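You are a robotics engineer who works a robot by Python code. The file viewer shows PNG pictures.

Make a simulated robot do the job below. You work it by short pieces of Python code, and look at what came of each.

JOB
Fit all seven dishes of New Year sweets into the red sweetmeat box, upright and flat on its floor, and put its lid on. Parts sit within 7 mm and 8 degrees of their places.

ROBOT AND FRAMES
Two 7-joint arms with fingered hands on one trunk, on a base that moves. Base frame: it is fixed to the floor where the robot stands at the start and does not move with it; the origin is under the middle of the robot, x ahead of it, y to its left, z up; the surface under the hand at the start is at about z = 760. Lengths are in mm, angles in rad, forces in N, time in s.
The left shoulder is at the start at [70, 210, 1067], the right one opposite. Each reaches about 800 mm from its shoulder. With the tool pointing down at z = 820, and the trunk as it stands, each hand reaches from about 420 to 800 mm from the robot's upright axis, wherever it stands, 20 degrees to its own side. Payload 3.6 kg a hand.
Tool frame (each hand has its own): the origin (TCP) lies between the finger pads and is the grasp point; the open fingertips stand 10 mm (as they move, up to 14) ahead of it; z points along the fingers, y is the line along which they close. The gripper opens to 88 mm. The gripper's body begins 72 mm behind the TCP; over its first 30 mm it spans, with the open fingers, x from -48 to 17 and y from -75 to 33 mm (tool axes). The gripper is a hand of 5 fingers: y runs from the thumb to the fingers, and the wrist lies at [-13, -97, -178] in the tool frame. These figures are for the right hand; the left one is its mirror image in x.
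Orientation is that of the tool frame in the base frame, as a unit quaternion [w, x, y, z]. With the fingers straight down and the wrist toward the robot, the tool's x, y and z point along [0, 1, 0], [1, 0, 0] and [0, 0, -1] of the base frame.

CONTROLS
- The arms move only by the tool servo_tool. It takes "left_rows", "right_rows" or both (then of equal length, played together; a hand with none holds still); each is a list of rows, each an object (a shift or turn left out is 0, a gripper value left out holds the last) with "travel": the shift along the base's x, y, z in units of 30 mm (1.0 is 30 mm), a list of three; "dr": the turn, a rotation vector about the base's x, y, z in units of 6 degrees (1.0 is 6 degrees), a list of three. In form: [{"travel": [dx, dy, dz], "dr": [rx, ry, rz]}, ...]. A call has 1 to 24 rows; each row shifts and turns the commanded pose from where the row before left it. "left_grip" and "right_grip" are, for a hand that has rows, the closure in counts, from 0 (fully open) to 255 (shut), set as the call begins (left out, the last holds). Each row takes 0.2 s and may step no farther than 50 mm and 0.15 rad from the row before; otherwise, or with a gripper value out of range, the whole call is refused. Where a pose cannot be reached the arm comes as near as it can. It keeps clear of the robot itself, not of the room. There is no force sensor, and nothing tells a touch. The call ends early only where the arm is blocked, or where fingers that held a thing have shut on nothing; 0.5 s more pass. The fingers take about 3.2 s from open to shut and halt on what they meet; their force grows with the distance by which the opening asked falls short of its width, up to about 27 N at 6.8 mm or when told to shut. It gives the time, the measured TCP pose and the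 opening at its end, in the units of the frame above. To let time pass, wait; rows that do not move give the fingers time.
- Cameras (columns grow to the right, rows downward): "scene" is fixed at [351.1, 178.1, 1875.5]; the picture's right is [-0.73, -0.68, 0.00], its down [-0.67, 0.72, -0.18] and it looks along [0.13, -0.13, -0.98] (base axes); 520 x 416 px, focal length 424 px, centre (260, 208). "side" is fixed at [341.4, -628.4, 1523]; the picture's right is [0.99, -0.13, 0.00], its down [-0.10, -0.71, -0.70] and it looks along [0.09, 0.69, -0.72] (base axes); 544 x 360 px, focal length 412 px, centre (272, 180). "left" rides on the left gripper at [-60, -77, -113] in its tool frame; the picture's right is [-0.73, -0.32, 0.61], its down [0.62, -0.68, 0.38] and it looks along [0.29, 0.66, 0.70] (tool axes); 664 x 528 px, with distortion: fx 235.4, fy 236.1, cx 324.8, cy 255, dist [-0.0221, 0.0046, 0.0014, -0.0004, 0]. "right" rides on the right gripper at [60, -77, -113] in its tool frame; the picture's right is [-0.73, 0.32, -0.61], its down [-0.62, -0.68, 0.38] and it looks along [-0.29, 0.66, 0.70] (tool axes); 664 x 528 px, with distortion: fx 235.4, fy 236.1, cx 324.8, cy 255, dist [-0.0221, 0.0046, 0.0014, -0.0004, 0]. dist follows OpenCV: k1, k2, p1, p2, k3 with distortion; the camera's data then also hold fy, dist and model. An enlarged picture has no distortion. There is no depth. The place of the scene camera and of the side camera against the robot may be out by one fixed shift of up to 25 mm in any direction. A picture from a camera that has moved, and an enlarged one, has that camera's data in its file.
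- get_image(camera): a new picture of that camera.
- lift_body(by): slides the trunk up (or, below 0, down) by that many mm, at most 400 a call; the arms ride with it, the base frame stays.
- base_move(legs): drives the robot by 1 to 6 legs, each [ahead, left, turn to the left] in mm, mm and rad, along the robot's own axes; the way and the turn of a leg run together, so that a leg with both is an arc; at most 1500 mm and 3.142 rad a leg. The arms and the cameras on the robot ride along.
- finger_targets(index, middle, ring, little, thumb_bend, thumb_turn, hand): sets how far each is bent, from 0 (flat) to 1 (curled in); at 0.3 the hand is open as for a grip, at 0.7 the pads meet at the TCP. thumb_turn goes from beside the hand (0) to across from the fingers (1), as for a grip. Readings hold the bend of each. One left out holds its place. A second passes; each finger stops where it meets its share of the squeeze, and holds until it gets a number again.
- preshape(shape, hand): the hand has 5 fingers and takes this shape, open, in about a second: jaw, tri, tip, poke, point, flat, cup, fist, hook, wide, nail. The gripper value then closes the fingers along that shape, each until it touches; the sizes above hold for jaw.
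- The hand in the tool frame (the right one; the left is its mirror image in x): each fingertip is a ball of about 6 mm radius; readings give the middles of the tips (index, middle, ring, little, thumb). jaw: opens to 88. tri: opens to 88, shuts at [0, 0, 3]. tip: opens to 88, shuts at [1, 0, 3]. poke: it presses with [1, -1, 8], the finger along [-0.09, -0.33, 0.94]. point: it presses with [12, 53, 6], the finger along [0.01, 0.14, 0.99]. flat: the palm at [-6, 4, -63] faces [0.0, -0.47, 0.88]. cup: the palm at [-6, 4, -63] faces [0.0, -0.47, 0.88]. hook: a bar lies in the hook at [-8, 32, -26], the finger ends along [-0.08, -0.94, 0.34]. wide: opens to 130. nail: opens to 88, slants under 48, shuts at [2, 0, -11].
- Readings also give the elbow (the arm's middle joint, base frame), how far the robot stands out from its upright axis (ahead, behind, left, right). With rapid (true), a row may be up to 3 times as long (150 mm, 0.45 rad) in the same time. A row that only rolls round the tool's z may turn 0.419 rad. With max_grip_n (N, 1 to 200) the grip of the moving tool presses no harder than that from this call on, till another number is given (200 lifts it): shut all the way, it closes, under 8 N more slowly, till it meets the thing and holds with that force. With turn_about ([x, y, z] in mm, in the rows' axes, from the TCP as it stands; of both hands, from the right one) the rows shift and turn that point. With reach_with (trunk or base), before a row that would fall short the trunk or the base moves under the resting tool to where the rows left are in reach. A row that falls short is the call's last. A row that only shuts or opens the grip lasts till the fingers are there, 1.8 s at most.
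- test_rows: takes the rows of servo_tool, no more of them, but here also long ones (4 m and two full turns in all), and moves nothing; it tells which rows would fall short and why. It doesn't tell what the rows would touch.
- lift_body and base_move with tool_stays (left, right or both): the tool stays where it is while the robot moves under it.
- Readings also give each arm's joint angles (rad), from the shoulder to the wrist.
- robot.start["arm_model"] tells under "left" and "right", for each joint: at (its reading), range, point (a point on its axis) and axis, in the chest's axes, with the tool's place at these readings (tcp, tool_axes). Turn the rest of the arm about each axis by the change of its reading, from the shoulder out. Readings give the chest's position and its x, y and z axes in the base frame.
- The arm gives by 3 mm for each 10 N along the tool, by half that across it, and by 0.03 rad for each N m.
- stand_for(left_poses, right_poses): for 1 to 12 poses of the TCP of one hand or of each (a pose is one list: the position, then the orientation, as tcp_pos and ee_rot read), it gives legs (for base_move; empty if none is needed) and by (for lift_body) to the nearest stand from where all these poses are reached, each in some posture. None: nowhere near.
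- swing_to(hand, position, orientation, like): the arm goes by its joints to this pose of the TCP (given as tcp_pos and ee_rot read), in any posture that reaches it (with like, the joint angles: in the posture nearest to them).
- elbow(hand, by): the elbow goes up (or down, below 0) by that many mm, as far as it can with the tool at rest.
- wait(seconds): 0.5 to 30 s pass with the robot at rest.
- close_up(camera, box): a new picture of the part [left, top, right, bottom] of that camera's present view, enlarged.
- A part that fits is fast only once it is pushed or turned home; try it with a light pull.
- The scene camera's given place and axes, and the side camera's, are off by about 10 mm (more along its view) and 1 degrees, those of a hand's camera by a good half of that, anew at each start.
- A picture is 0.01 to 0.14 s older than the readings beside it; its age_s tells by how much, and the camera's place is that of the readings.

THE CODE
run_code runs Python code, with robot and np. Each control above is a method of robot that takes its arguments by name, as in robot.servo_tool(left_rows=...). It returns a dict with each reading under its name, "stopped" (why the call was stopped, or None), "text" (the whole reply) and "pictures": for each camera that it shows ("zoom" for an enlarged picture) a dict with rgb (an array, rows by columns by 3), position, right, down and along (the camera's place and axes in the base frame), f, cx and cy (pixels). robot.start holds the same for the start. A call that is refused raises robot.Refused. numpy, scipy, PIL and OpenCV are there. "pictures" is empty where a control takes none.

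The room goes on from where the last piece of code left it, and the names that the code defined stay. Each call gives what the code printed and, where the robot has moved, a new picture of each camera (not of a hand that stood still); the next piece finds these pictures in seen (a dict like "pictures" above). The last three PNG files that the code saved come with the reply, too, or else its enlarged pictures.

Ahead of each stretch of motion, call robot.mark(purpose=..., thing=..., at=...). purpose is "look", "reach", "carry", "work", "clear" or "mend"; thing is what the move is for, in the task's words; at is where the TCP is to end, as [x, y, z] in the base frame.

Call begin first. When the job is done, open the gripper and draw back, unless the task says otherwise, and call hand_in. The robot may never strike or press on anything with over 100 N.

Request:
begin()

```text
The code runs in /workdir/runs/start0.
time: 0.0
left_tcp_pos: [453.1, 220.5, 990.7]
left_ee_rot: [-0.001, 0.707, 0.707, -0.001]
left_finger_gap: 87.6
left_shape: jaw
left_bend: [0.3, 0.3, 0.3, 0.3, 0.3, 0.97]
left_fingertips: [[-5.4, 48.8, 2.3], [9.6, 50.4, 3.0], [22.7, 49.6, 0.2], [36.3, 47.5, -15.4], [-0.1, -49.7, 0.8]]
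left_joint angles: [1.991, 1.164, -1.651, 2.276, 1.312, -1.412, 1.138]
left_elbow: [205.8, 484.8, 1124.5]
right_tcp_pos: [468.8, -236.1, 1023.7]
right_ee_rot: [-0.001, 0.707, 0.707, -0.001]
right_finger_gap: 87.8
right_shape: jaw
right_bend: [0.3, 0.3, 0.3, 0.3, 0.3, 0.97]
right_fingertips: [[4.7, 49.0, 1.5], [-9.6, 49.9, 2.8], [-23.0, 50.0, 0.1], [-36.1, 48.6, -15.3], [-0.3, -50.2, 1.4]]
right_joint angles: [2.086, 1.157, -1.681, 2.171, 1.395, -1.412, 1.033]
right_elbow: [201.2, -479.4, 1139.2]
trunk travel left (down, up): [-603.0, 337.0]
robot x, y, heading: [-0.1, 2.0, -0.002]
stands out: [533.0, 267.0, 544.0, 546.0]
chest position: [2.8, 0.3, 1067.2]
chest axes: [[1.0, 0.0, -0.0022], [0.0, 1.0, 0.0], [0.0022, 0.0, 1.0]]
at 0 s; pictures: scene, right, left, side
```

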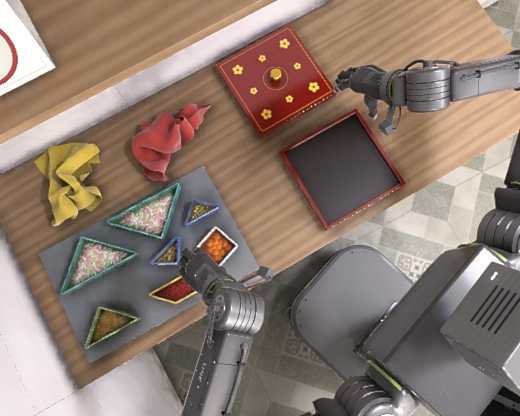

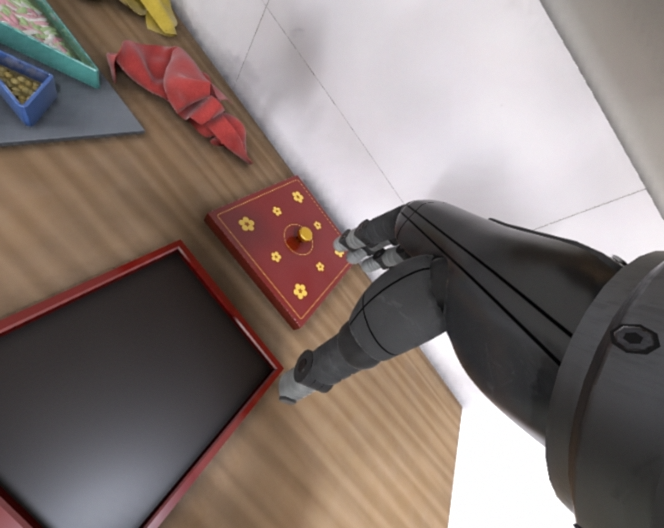

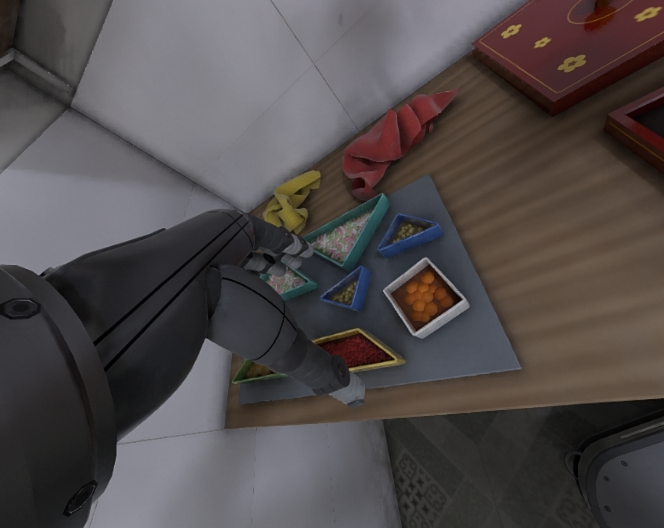

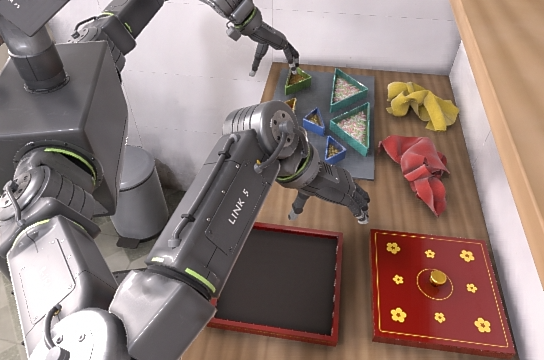

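```python
from PIL import Image
print(robot.start.keys())
for k,v in robot.start['pictures'].items():
    print(k,{a:b for a,b in v.items() if a!='rgb'})
print(robot.start['arm_model'])
def cu(cam,box,name=None):
    r=robot.close_up(camera=cam,box=box)
    p=r['pictures']['zoom']
    if name: Image.fromarray(np.asarray(p['rgb']).astype(np.uint8)).save(name)
    return p
z1=cu('scene',[30,160,270,370],'z1.png')
z2=cu('scene',[200,15,420,240],'z2.png')
z3=cu('side',[265,55,385,185],'z3.png')
for z in (z1,z2,z3): print(z['rgb'].shape,{a:b for a,b in z.items() if a!='rgb'})
```

```text
dict_keys(['stopped', 'text', 'time', 'left_tcp_pos', 'left_ee_rot', 'left_finger_gap', 'left_shape', 'left_bend', 'left_fingertips', 'left_joint angles', 'left_elbow', 'right_tcp_pos', 'right_ee_rot', 'right_finger_gap', 'right_shape', 'right_bend', 'right_fingertips', 'right_joint angles', 'right_elbow', 'trunk travel left (down, up)', 'robot x, y, heading', 'stands out', 'chest position', 'chest axes', 'pictures', 'arm_model'])
scene {'position': array([ 351.1,  178.1, 1875.5]), 'right': array([-0.7293, -0.6842,  0.    ]), 'down': array([-0.6725,  0.7169, -0.1837]), 'along': array([ 0.1257, -0.134 , -0.983 ]), 'f': 424.0, 'cx': 260.0, 'cy': 208.0, 'age_s': 0.105}
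right {'position': array([ 390.8, -175. , 1135.9]), 'right': array([ 0.3242, -0.7253,  0.6074]), 'down': array([-0.6829, -0.6237, -0.3802]), 'along': array([ 0.6546, -0.2915, -0.6975]), 'f': 235.4, 'cx': 324.8, 'cy': 255.0, 'fy': 236.1, 'dist': array([-0.0221,  0.0046,  0.0014, -0.0004,  0.    ]), 'model': 'radial', 'age_s': 0.102}
left {'position': array([ 376.7,  160.9, 1105.9]), 'right': array([-0.3243, -0.7255, -0.607 ]), 'down': array([-0.6818,  0.624 , -0.3818]), 'along': array([ 0.6557,  0.29  , -0.697 ]), 'f': 235.4, 'cx': 324.8, 'cy': 255.0, 'fy': 236.1, 'dist': array([-0.0221,  0.0046,  0.0014, -0.0004,  0.    ]), 'model': 'radial', 'age_s': 0.117}
side {'position': array([ 341.4, -628.4, 1523. ]), 'right': array([ 0.991, -0.134,  0.   ]), 'down': array([-0.096 , -0.7105, -0.6971]), 'along': array([ 0.0934,  0.6908, -0.717 ]), 'f': 411.6, 'cx': 272.0, 'cy': 180.0, 'age_s': 0.121}
{'left': {'at': [1.99072, 1.16396, -1.65161, 2.27626, 1.31266, -1.4118, 1.13726], 'range': [[-1.15192, 2.96706], [-0.40143, 2.56563], [-2.56563, 2.56563], [0.03491, 2.51327], [-2.86234, 2.86234], [-1.41372, 1.41372], [-3.00197, 3.00197]], 'point': [[67.6, 142.4, 0.3], [67.6, 210.3, 0.3], [100.9, 294.8, 15.2], [203.7, 480.6, 58.8], [267.8, 410.0, 79.7], [352.3, 232.6, 104.3], [385.5, 232.6, 60.5]], 'axis': [[0.0, -1.0, 0.0], [-0.4097, 0.0, 0.9122], [-0.361, -0.9184, -0.1621], [0.3407, 0.0319, -0.9396], [-0.4268, 0.8958, -0.1244], [-0.7229, -0.4205, -0.5482], [-0.6041, -0.0005, 0.7969]], 'slides': [False, False, False, False, False, False, False], 'tcp': [449.7, 220.1, -73.3], 'tool_axes': [[-0.0007, 1.0, 0.0001], [1.0, 0.0007, 0.0028], [0.0028, 0.0001, -1.0]]}, 'right': {'at': [2.08584, 1.15698, -1.6811, 2.17189, 1.39469, -1.41197, 1.03236], 'range': [[-1.15192, 2.96706], [-0.40143, 2.56563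], [-2.56563, 2.56563], [0.03491, 2.51327], [-2.86234, 2.86234], [-1.41372, 1.41372], [-3.00197, 3.00197]], 'point': [[67.6, -142.3, 0.3], [67.6, -210.3, 0.3], [99.8, -294.5, 18.6], [199.4, -479.5, 71.6], [268.3, -415.9, 99.0], [367.2, -248.1, 134.6], [400.5, -248.1, 90.8]], 'axis': [[0.0, -1.0, 0.0], [0.4946, 0.0, -0.8691], [0.3495, -0.9156, 0.1989], [-0.4039, 0.0443, 0.9137], [0.4996, 0.8474, 0.1798], [0.6838, -0.5131, 0.5188], [0.6042, -0.0005, -0.7968]], 'slides': [False, False, False, False, False, False, False], 'tcp': [464.7, -235.6, -42.9], 'tool_axes': [[0.0007, 1.0, -0.0001], [1.0, -0.0007, 0.0031], [0.0031, -0.0001, -1.0]]}}
(416, 520, 3) {'position': array([ 351.1,  178.1, 1875.5]), 'right': array([-0.7293, -0.6842,  0.    ]), 'down': array([-0.6725,  0.7169, -0.1837]), 'along': array([ 0.1257, -0.134 , -0.983 ]), 'f': 839.9, 'cx': 477.9, 'cy': 95.1, 'age_s': 0.105}
(416, 520, 3) {'position': array([ 351.1,  178.1, 1875.5]), 'right': array([-0.7293, -0.6842,  0.    ]), 'down': array([-0.6725,  0.7169, -0.1837]), 'along': array([ 0.1257, -0.134 , -0.983 ]), 'f': 783.9, 'cx': 167.6, 'cy': 356.8, 'age_s': 0.105}
(360, 544, 3) {'position': array([ 341.4, -628.4, 1523. ]), 'right': array([ 0.991, -0.134,  0.   ]), 'down': array([-0.096 , -0.7105, -0.6971]), 'along': array([ 0.0934,  0.6908, -0.717 ]), 'f': 1139.7, 'cx': 125.2, 'cy': 346.2, 'age_s': 0.121}
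at 0 s; pictures: z1.png, z2.png, z3.png
```

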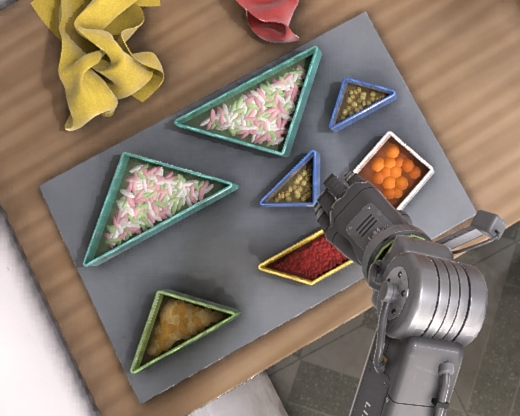

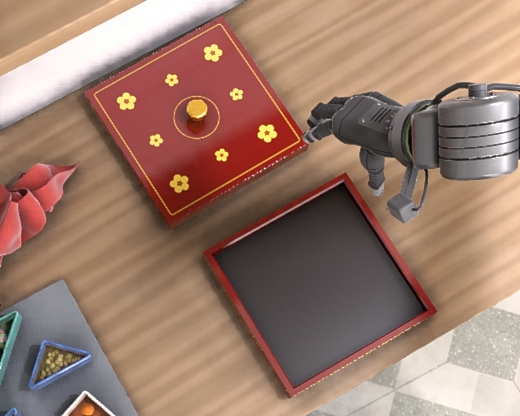

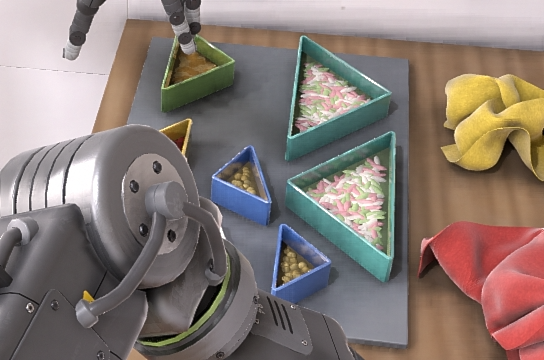

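```python
import cv2, pickle
def mosaic(cam, box, Z=5):
    # stitched enlarged picture of given box; returns image and camera dict
    base=robot.get_image(camera=cam)['pictures'][cam]
    H,W=base['rgb'].shape[:2]
    f=base['f']*Z
    cx=(base['cx']-box[0])*Z; cy=(base['cy']-box[1])*Z
    w=int((box[2]-box[0])*Z); h=int((box[3]-box[1])*Z)
    out=np.zeros((h,w,3),np.float32); wt=np.zeros((h,w),np.float32)
    tw=W/Z; th=H/Z
    nx=int(np.ceil((box[2]-box[0]-tw)/(tw*0.85)))+1; ny=int(np.ceil((box[3]-box[1]-th)/(th*0.85)))+1
    for x in np.linspace(box[0],max(box[0],box[2]-tw),max(nx,1)):
        for y in np.linspace(box[1],max(box[1],box[3]-th),max(ny,1)):
            b=[int(round(x)),int(round(y)),min(W,int(round(x+tw))),min(H,int(round(y+th)))]
            p=cu(cam,b)
            s=f/p['f']
            Rb=np.array([base['right'],base['down'],base['along']]); Rp=np.array([p['right'],p['down'],p['along']])
            Kp=np.array([[p['f'],0,p['cx']],[0,p.get('fy',p['f']),p['cy']],[0,0,1]])
            K=np.array([[f,0,cx],[0,f,cy],[0,0,1]])
            M=K@np.linalg.inv(Kp)
            im=np.asarray(p['rgb']).astype(np.float32)
            hh,ww=im.shape[:2]
            wm=np.outer(np.minimum(np.arange(hh),np.arange(hh)[::-1])+0.01,np.minimum(np.arange(ww),np.arange(ww)[::-1])+0.01).astype(np.float32)
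            out+=cv2.warpPerspective(im*wm[...,None],M,(w,h)); wt+=cv2.warpPerspective(wm,M,(w,h))
    out=(out/np.maximum(wt,1e-6)[...,None]).clip(0,255).astype(np.uint8)
    return dict(rgb=out,position=np.array(base['position']),right=np.array(base['right']),down=np.array(base['down']),along=np.array(base['along']),f=f,cx=cx,cy=cy,cam=cam)
def sv(p,name): Image.fromarray(np.asarray(p['rgb'] if isinstance(p,dict) else p).astype(np.uint8)).save(name)
mS1=mosaic('scene',[30,160,260,370],5); sv(mS1,'a.png')
mS2=mosaic('scene',[205,15,415,240],5); sv(mS2,'b.png')
mD1=mosaic('side',[265,55,395,190],6); sv(mD1,'c.png')
```

```text
at 0 s; pictures: a.png, b.png, c.png
```

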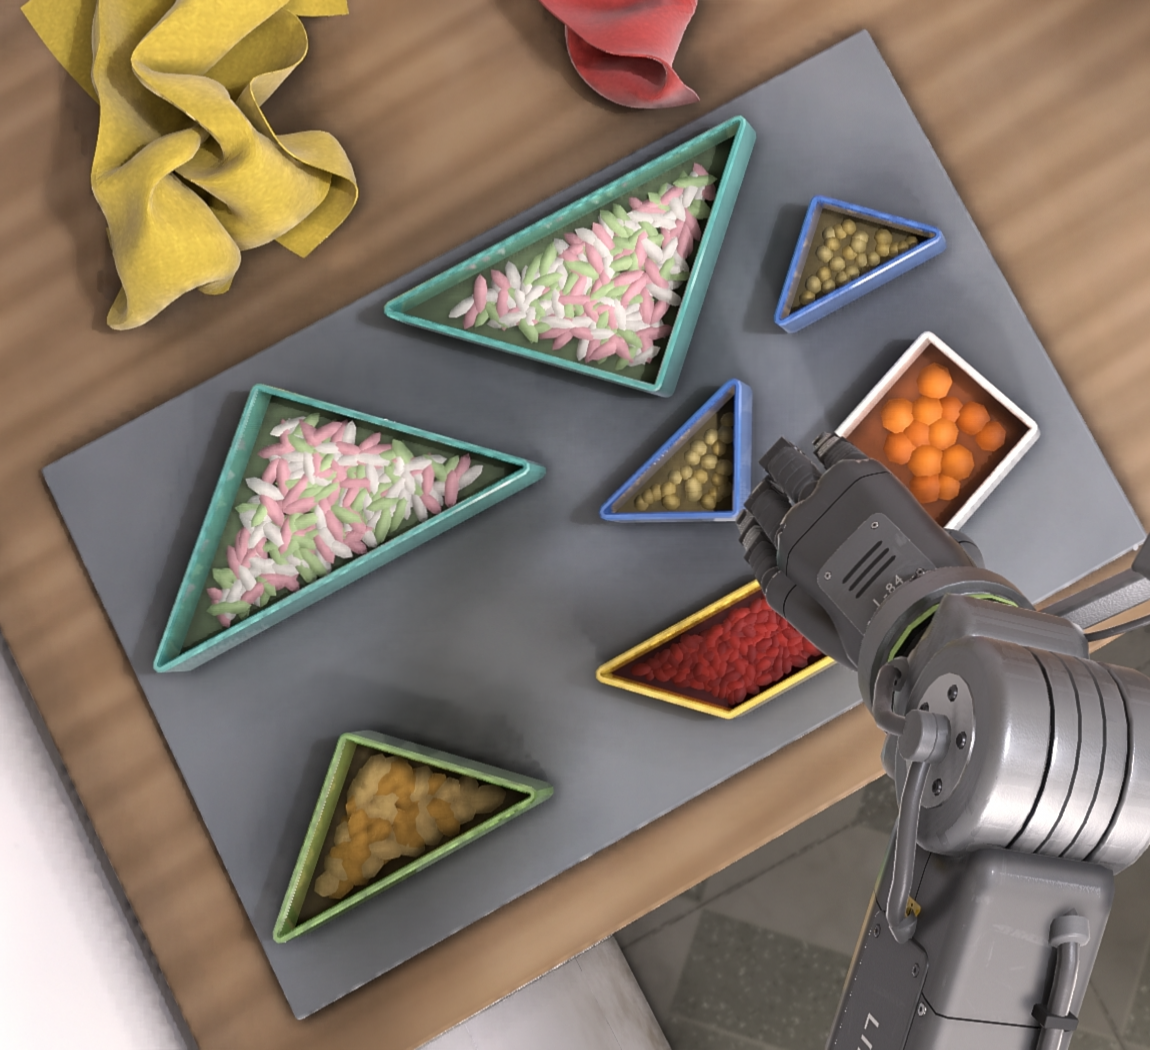

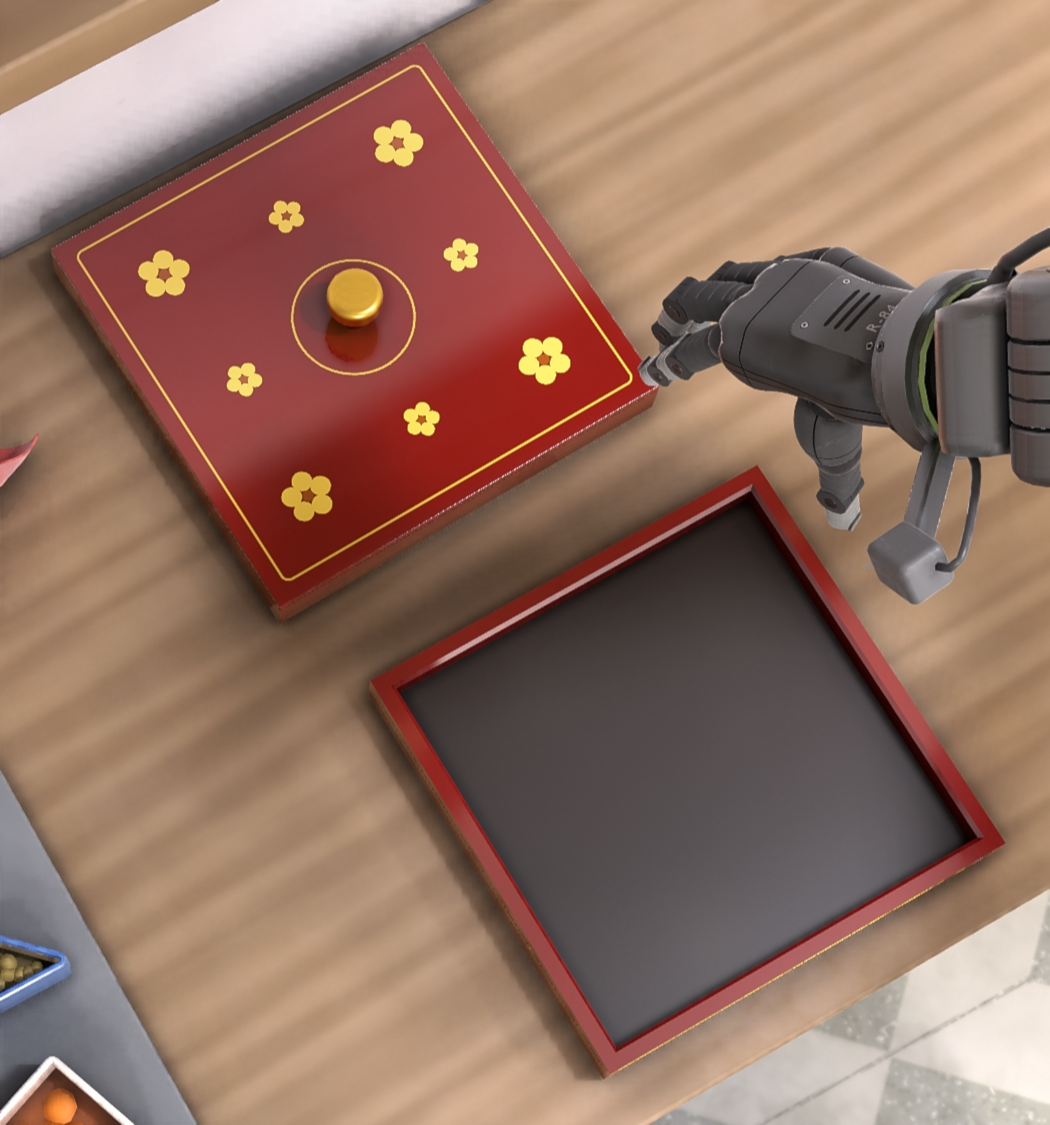

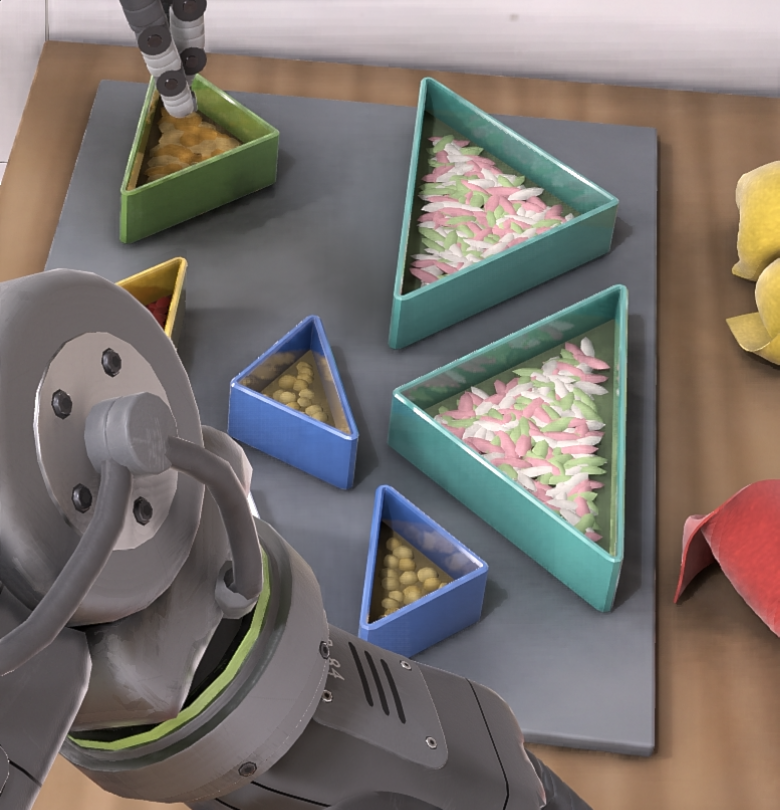

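```python
mD2=mosaic('side',[195,205,530,360],4); sv(mD2,'a.png')
zl=cu('left',[220,160,540,415]); print({a:b for a,b in zl.items() if a!='rgb'}); sv(zl,'b.png')
zr=cu('right',[0,150,420,484]); print({a:b for a,b in zr.items() if a!='rgb'}); sv(zr,'c.png')
```

```text
{'position': array([ 376.7,  160.9, 1105.9]), 'right': array([-0.3243, -0.7255, -0.607 ]), 'down': array([-0.6818,  0.624 , -0.3818]), 'along': array([ 0.6557,  0.29  , -0.697 ]), 'f': 475.1, 'cx': 216.9, 'cy': 195.7, 'age_s': 0.117}
{'position': array([ 390.8, -175. , 1135.9]), 'right': array([ 0.3242, -0.7253,  0.6074]), 'down': array([-0.6829, -0.6237, -0.3802]), 'along': array([ 0.6546, -0.2915, -0.6975]), 'f': 361.8, 'cx': 513.6, 'cy': 166.4, 'age_s': 0.102}
at 0 s; pictures: a.png, b.png, c.png
```

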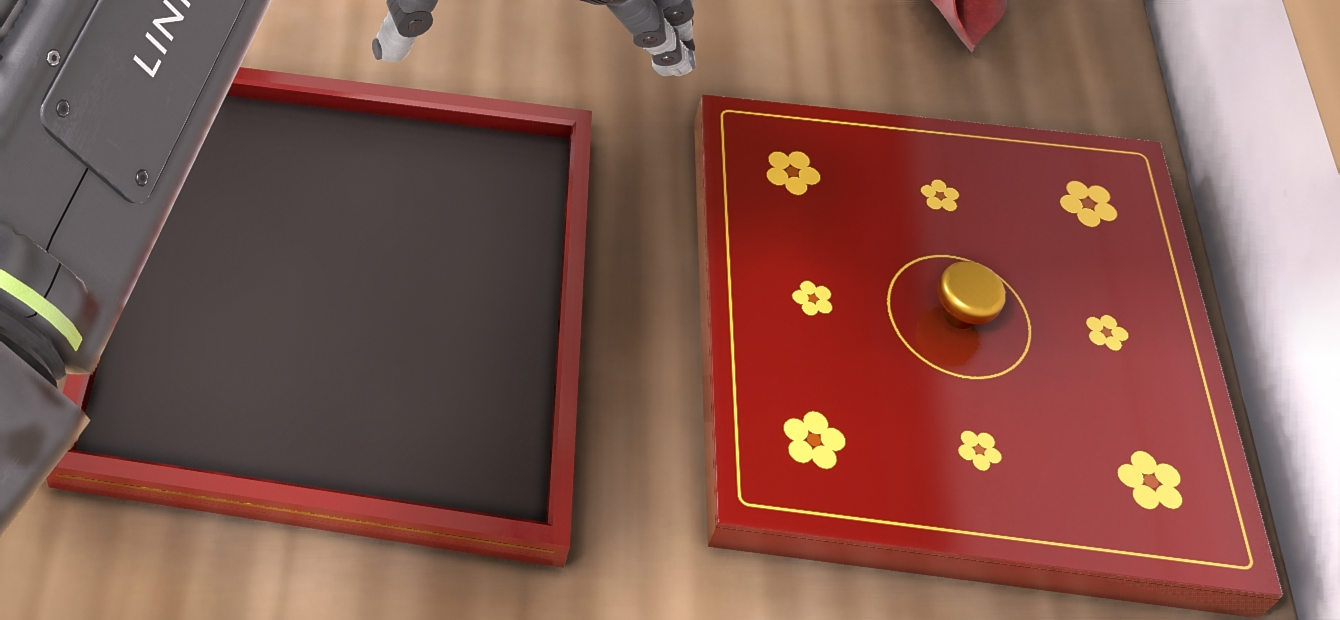

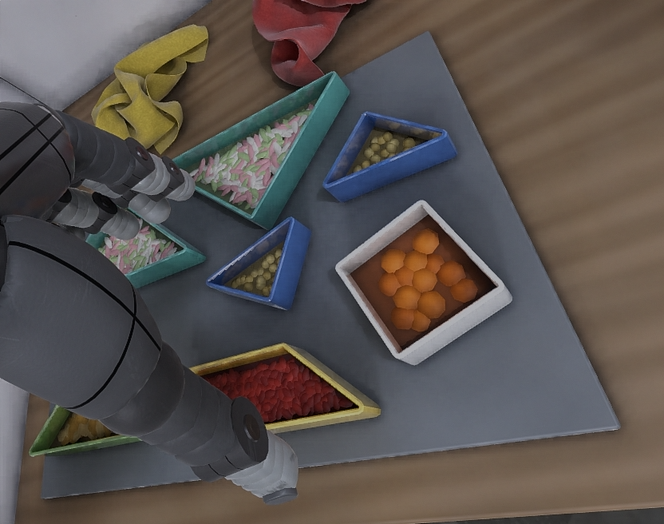

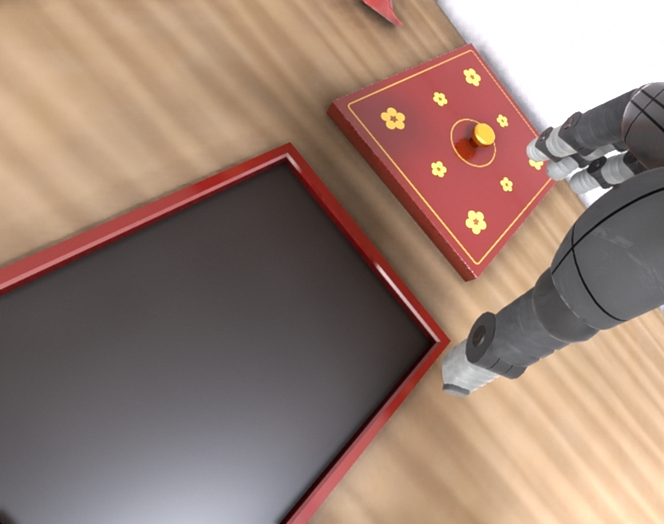

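```python
def bright(im,g=0.7): return (255*(np.asarray(im)/255.)**g).astype(np.uint8)
mL1=mosaic('left',[220,160,540,415],4); sv(bright(mL1['rgb']),'a.png')
mL2=mosaic('left',[440,0,664,190],4); sv(bright(mL2['rgb']),'b.png')
mR1=mosaic('right',[0,0,400,420],3); sv(mR1,'c.png')
```

```text
at 0 s; pictures: a.png, b.png, c.png
```

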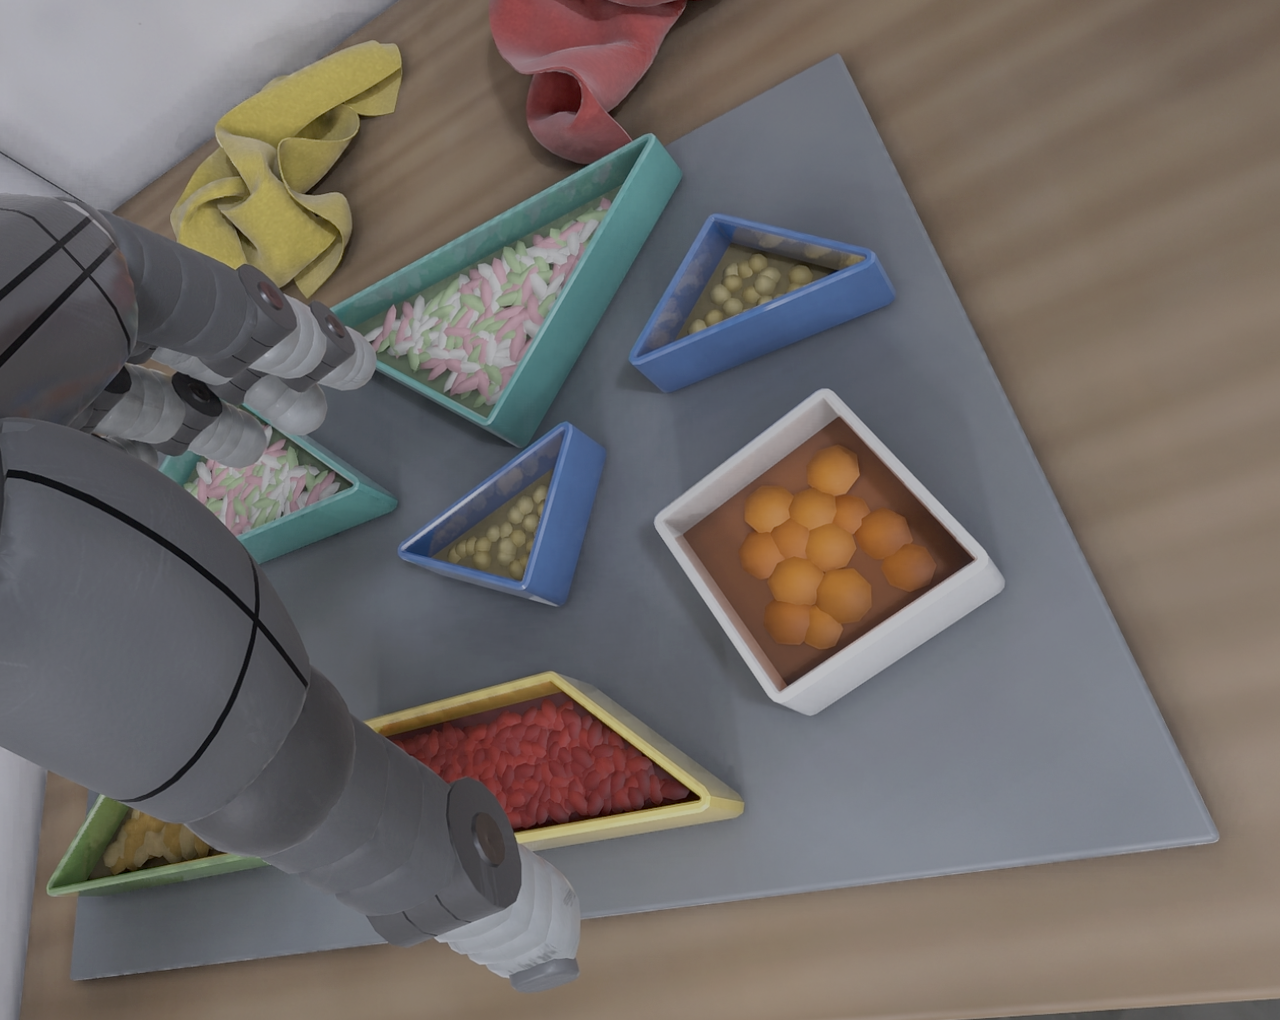

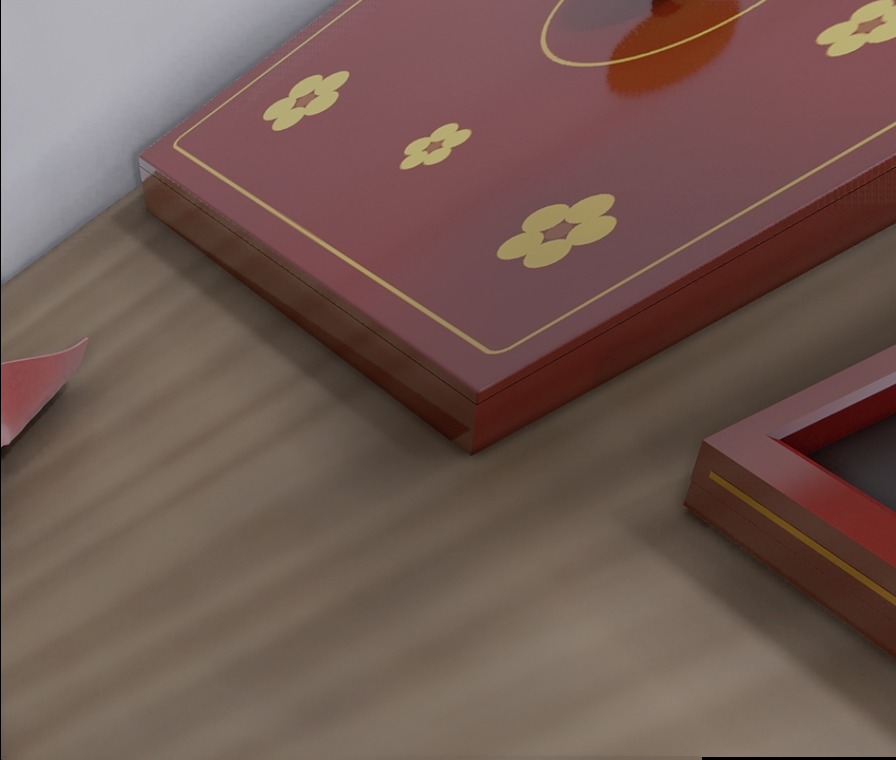

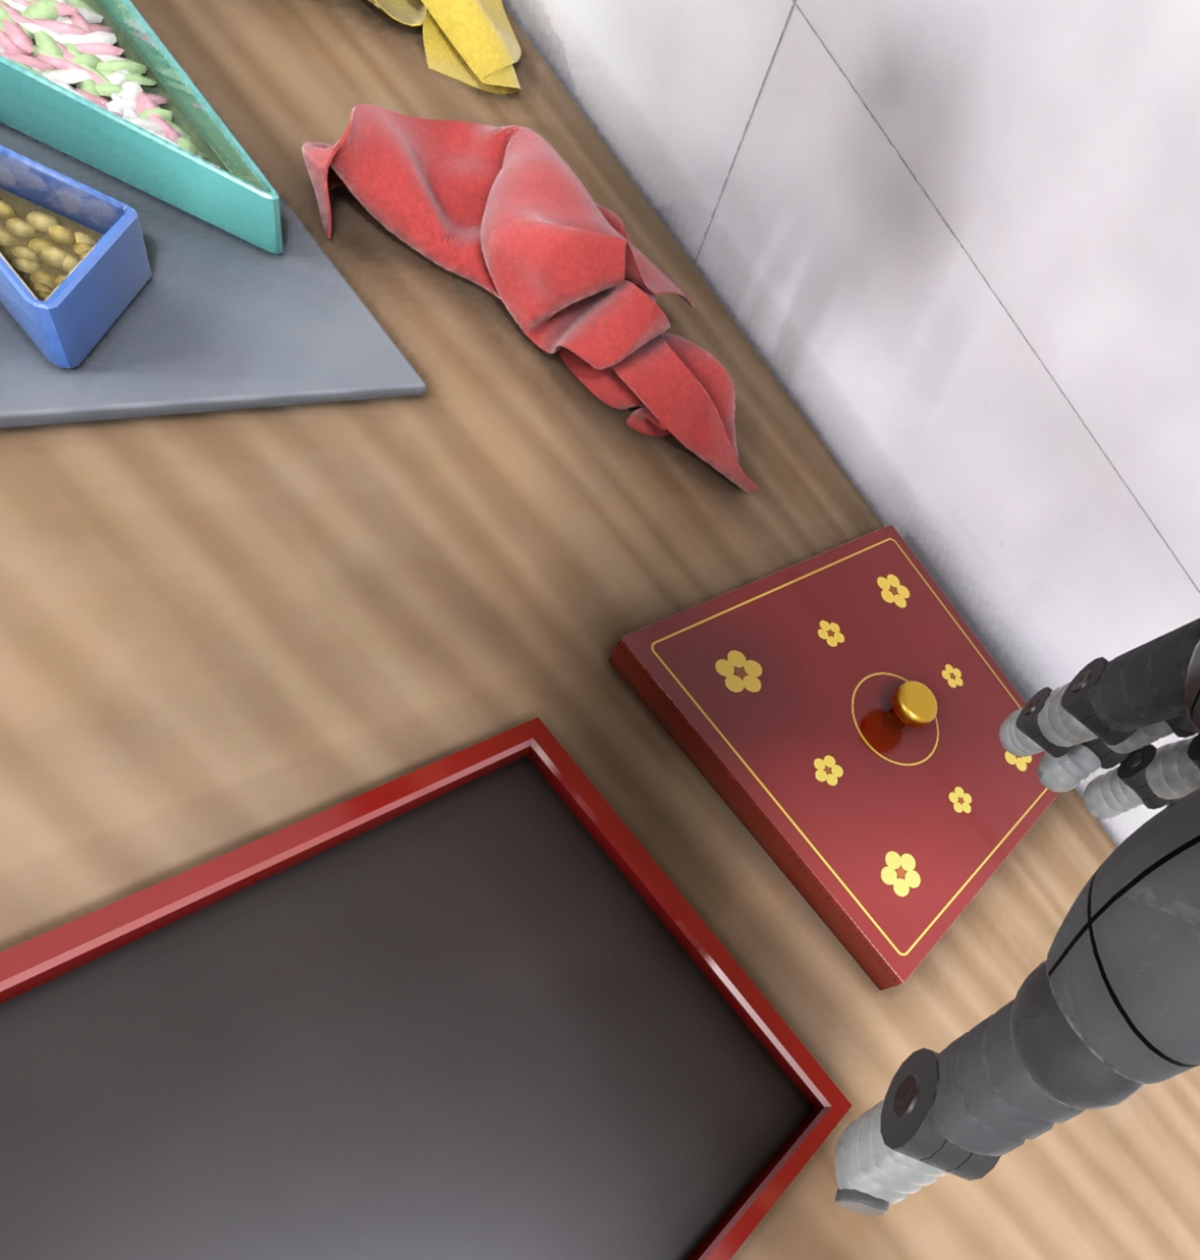

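```python
from scipy.spatial.transform import Rotation as Rot
from scipy.optimize import least_squares
np.set_printoptions(precision=1,suppress=True,linewidth=160)
def Rcam(p):
    R=np.array([p['right'],p['down'],p['along']],float).T
    u,s,vt=np.linalg.svd(R); return u@vt
CAL={k:np.zeros(6) for k in ('scene','side','left','right')}
def pose(p,cal=None):
    c=(cal or CAL)[p['cam']]
    R=Rcam(p)
    return np.array(p['position'])+R@c[:3], R@Rot.from_rotvec(np.radians(c[3:])).as_matrix()
def proj(p,X,cal=None):
    t,R=pose(p,cal); Y=(np.asarray(X,float)-t)@R
    return np.stack([p['cx']+p['f']*Y[...,0]/Y[...,2],p['cy']+p['f']*Y[...,1]/Y[...,2]],-1)
def ray(p,uv,cal=None):
    t,R=pose(p,cal); uv=np.asarray(uv,float)
    d=np.stack([(uv[...,0]-p['cx'])/p['f'],(uv[...,1]-p['cy'])/p['f'],np.ones(uv.shape[:-1])],-1)@R.T
    return t,d/np.linalg.norm(d,axis=-1,keepdims=True)
def onz(p,uv,z,cal=None):
    t,d=ray(p,uv,cal); return t+d*((z-t[2])/d[...,2])[...,None]
def tri(obs,cal=None):
    A=np.zeros((3,3));b=np.zeros(3)
    for p,uv in obs:
        t,d=ray(p,uv,cal);M=np.eye(3)-np.outer(d,d);A+=M;b+=M@t
    return np.linalg.solve(A,b)
OBS={
'fFL':[(mS2,(163,273)),(mD2,(1088,203)),(mR1,(893,591)),(mL2,(306,100))],
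'fFR':[(mS2,(398,143)),(mD2,(1149,481))],
'fNL':[(mS2,(306,496)),(mD2,(793,172)),(mR1,(739,671)),(mL2,(557,230))],
'fNR':[(mS2,(544,360)),(mD2,(814,440)),(mR1,(900,873))],
'fF':[(mS2,(286,216)),(mD2,(1107,332)),(mR1,(952,676))],
'fL':[(mS2,(244,379)),(mD2,(940,195)),(mR1,(831,633)),(mL2,(435,146))],
'fR':[(mS2,(461,254)),(mD2,(979,450)),(mR1,(960,800))],
'fN':[(mS2,(421,419)),(mD2,(812,298)),(mR1,(828,770)),(mL2,(868,27))],
'knob':[(mS2,(355,293)),(mD2,(973,288)),(mR1,(917,701))],
'bFL':[(mS2,(370,683)),(mD2,(592,111)),(mR1,(539,718)),(mL2,(704,441))],
'bFR':[(mS2,(757,466)),(mD2,(570,545)),(mR1,(851,1105))],
'bNR':[(mS2,(1004,842)),(mD2,(48,471))],
'lFL':[(mS2,(51,248)),(mD2,(1161,142)),(mR1,(891,525)),(mL2,(139,156))],
'lFR':[(mS2,(425,42)),(mD2,(1282,596))],
'lNL':[(mS2,(277,608)),(mD2,(702,95)),(mR1,(621,639)),(mL2,(478,393))],
'lNR':[(mD2,(717,524)),(mR1,(903,981))],
'lNLb':[(mS2,(280,622)),(mR1,(610,659)),(mL2,(472,454))],
'mFR':[(mS1,(865,30)),(mD1,(655,748)),(mL1,(838,54)),(mR1,(425,387))],
'mFL':[(mS1,(43,469)),(mD1,(657,128))],
'mNL':[(mS1,(300,1019)),(mD1,(101,81)),(mL1,(72,977))],
'mNR':[(mS1,(1146,540)),(mL1,(1218,836))],
'L1a':[(mS1,(741,119)),(mD1,(615,562)),(mL1,(649,137)),(mR1,(274,196))],
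'L1b':[(mS1,(657,389)),(mD1,(396,391)),(mL1,(489,424))],
'L1c':[(mS1,(389,310)),(mD1,(622,289))],
'L2a':[(mS1,(527,466)),(mD1,(398,297)),(mL1,(357,483))],
'L2b':[(mS1,(258,387)),(mD1,(616,201))],
'L2c':[(mS1,(158,667)),(mD1,(426,81))],
'S1a':[(mS1,(939,234)),(mD1,(364,631)),(mL1,(871,255)),(mR1,(48,307))],
'S1b':[(mS1,(817,199)),(mD1,(485,567)),(mL1,(714,217)),(mR1,(132,211))],
'S1c':[(mS1,(779,321)),(mD1,(383,489)),(mL1,(634,360))],
'S2a':[(mS1,(736,382)),(mD1,(355,436)),(mL1,(566,426))],
'S2b':[(mS1,(736,515)),(mD1,(233,383)),(mL1,(525,590))],
'S2c':[(mS1,(604,515)),(mD1,(314,319)),(mL1,(402,552))],
'Ma':[(mS1,(536,793)),(mD1,(125,194))],
'Mb':[(mS1,(344,737)),(mD1,(277,133))],
'Mc':[(mS1,(278,937)),(mL1,(52,890))],
'Qa':[(mS1,(928,335)),(mL1,(825,394))],
'Qb':[(mS1,(1034,428)),(mL1,(984,558))],
'Pa':[(mS1,(601,676)),(mD1,(183,261))],
}
names=list(OBS)
X0=np.array([tri(OBS[n]) for n in names])
cams=['scene','side','left','right']
def res(v):
    cal={k:v[6*i:6*i+6] for i,k in enumerate(cams)}
    X=v[24:].reshape(-1,3); r=[]
    for n,x in zip(names,X):
        for p,uv in OBS[n]: r+=list((proj(p,x,cal)-uv)/1.5)
    for k in cams:
        s=(18,1) if k in('scene','side') else (4,0.4)
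        r+=list(cal[k][:3]/s[0])+list(cal[k][3:]/s[1])
    P=dict(zip(names,X))
    for grp in (['fFL','fFR','fNL','fNR','fF','fL','fR','fN','lFL','lFR','lNL','lNR'],['mFR','mFL','mNL','mNR'],['bFL','bFR','bNR'],[n for n in names if n[0] in 'LSMQP']):
        z=np.array([P[g][2] for g in grp]); r+=list((z-z.mean())/0.5)
    return np.array(r)
s=least_squares(res,np.r_[np.zeros(24),X0.ravel()],loss='soft_l1')
for i,k in enumerate(cams): CAL[k]=s.x[6*i:6*i+6]; print(k,np.round(CAL[k],2).tolist())
PT=dict(zip(names,s.x[24:].reshape(-1,3)))
for n in names: print(n,PT[n],[np.round(np.linalg.norm(proj(p,PT[n])-uv),1) for p,uv in OBS[n]])
```

```text
scene [-8.03, -6.7, -1.65, -0.65, 0.0, 0.3]
side [-6.16, 3.36, -3.64, -0.39, -0.16, 0.59]
left [-0.02, -0.48, -1.4, -0.05, 0.04, -0.38]
right [-1.31, -0.3, 0.92, -0.26, 0.31, -0.2]
fFL [ 805.2 -206.5  779. ] [np.float64(1.2), np.float64(0.7), np.float64(0.1), np.float64(0.6)]
fFR [ 762.7 -354.   778.9] [np.float64(0.4), np.float64(0.3)]
fNL [ 657.8 -164.5  779.1] [np.float64(0.8), np.float64(0.4), np.float64(1.7), np.float64(1.1)]
fNR [ 615.5 -312.4  778.8] [np.float64(0.0), np.float64(0.5), np.float64(0.7)]
fF [ 779.3 -278.7  778.8] [np.float64(0.7), np.float64(0.4), np.float64(0.2)]
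fL [ 729.6 -190.7  779.1] [np.float64(0.5), np.float64(1.1), np.float64(0.8), np.float64(0.2)]
fR [ 691.2 -328.2  778.8] [np.float64(0.7), np.float64(0.5), np.float64(0.2)]
fN [ 641.6 -239.6  778.8] [np.float64(1.4), np.float64(1.1), np.float64(1.0), np.float64(0.4)]
knob [ 710.3 -259.4  805.3] [np.float64(0.8), np.float64(0.3), np.float64(0.8)]
bFL [ 560.9 -109.8  778.7] [np.float64(0.8), np.float64(1.1), np.float64(1.1), np.float64(0.1)]
bFR [ 488.3 -345.1  778.8] [np.float64(0.6), np.float64(1.2), np.float64(1.1)]
bNR [ 254.3 -274.7  778.5] [np.float64(1.1), np.float64(1.0)]
lFL [ 862.5 -174.6  778.7] [np.float64(0.4), np.float64(0.5), np.float64(0.3), np.float64(0.6)]
lFR [ 794.7 -411.9  778.8] [np.float64(1.8), np.float64(0.8)]
lNL [ 625.3 -107.3  778.7] [np.float64(2.3), np.float64(0.4), np.float64(1.4), np.float64(0.1)]
lNR [ 558.1 -344.5  778.8] [np.float64(1.1), np.float64(1.6)]
lNLb [ 625.6 -107.7  753.1] [np.float64(0.9), np.float64(1.5), np.float64(0.7)]
mFR [688.6  56.4 759.6] [np.float64(0.5), np.float64(1.6), np.float64(0.2), np.float64(1.5)]
mFL [839.1 521.8 759.8] [np.float64(0.4), np.float64(0.6)]
mNL [538.6 619.  759.9] [np.float64(1.1), np.float64(0.6), np.float64(2.3)]
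mNR [389.  153.1 759.8] [np.float64(2.1), np.float64(0.7)]
L1a [692.4 139.5 793.1] [np.float64(0.8), np.float64(3.0), np.float64(2.0), np.float64(0.6)]
L1b [624.1 269.7 793.2] [np.float64(0.5), np.float64(1.9), np.float64(1.1)]
L1c [755.1 334.5 793. ] [np.float64(1.1), np.float64(1.1)]
L2a [644.5 342.5 793.4] [np.float64(0.3), np.float64(2.6), np.float64(2.0)]
L2b [775.1 408.2 793.1] [np.float64(0.1), np.float64(0.1)]
L2c [707.8 538.6 793. ] [np.float64(1.2), np.float64(2.0)]
S1a [574.2 112.3 793. ] [np.float64(0.8), np.float64(4.7), np.float64(1.5), np.float64(0.5)]
S1b [633.7 142.9 793.3] [np.float64(0.7), np.float64(0.6), np.float64(0.2), np.float64(0.4)]
S1c [602.5 202.  793.1] [np.float64(0.9), np.float64(0.8), np.float64(0.4)]
S2a [597.5 240.  793.3] [np.float64(1.8), np.float64(1.3), np.float64(0.5)]
S2b [548.8 287.8 793.1] [np.float64(0.8), np.float64(1.8), np.float64(1.8)]
S2c [598.5 333.  793. ] [np.float64(0.6), np.float64(0.9), np.float64(0.2)]
Ma [524.8 452.7 793.2] [np.float64(0.8), np.float64(1.0)]
Mb [614.9 498.7 793.1] [np.float64(0.2), np.float64(0.4)]
Mc [568.4 586.8 793. ] [np.float64(1.0), np.float64(1.2)]
Qa [541.3 155.1 793.1] [np.float64(0.9), np.float64(0.5)]
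Qb [468.5 151.8 793.1] [np.float64(0.9), np.float64(0.5)]
Pa [542.9 390.3 793.1] [np.float64(1.5), np.float64(2.0)]
at 0 s; pictures: none, as the robot has not moved
```

```python
def ortho(p,c,ang,z,size=(300,300),res=0.3,cal=None):
    # picture up = direction ang (deg), picture left = ang+90
    w=int(size[0]/res);h=int(size[1]/res)
    a=np.radians(ang); ex=np.array([np.cos(a),np.sin(a),0]); ey=np.array([-np.sin(a),np.cos(a),0])
    u,v=np.meshgrid(np.arange(w),np.arange(h))
    X=np.array([c[0],c[1],z])+((h/2-v)*res)[...,None]*ex+((w/2-u)*res)[...,None]*ey
    uv=proj(p,X,cal).astype(np.float32)
    im=cv2.remap(np.asarray(p['rgb']).astype(np.uint8),uv[...,0],uv[...,1],cv2.INTER_CUBIC)
    back=lambda U,V:(np.array([c[0],c[1],z])+(h/2-V)*res*ex+(w/2-U)*res*ey)
    return im,back
bc=(PT['bFL']+PT['bNR'])/2; print(bc,onz(mS2,(610,1073),778.7))
im,bk=ortho(mS2,bc,-17,778.7,(280,280),0.25); sv(im,'a.png')
im,bk2=ortho(mS1,(615,340),-18,793.1,(520,340),0.4); sv(im,'b.png')
im,bk3=ortho(mL1,(540,240),-18,793.1,(330,250),0.25); sv(bright(im),'c.png')
```

```text
[ 407.6 -192.2  778.6] [326.  -38.5 778.7]
at 0 s; pictures: a.png, b.png, c.png
```

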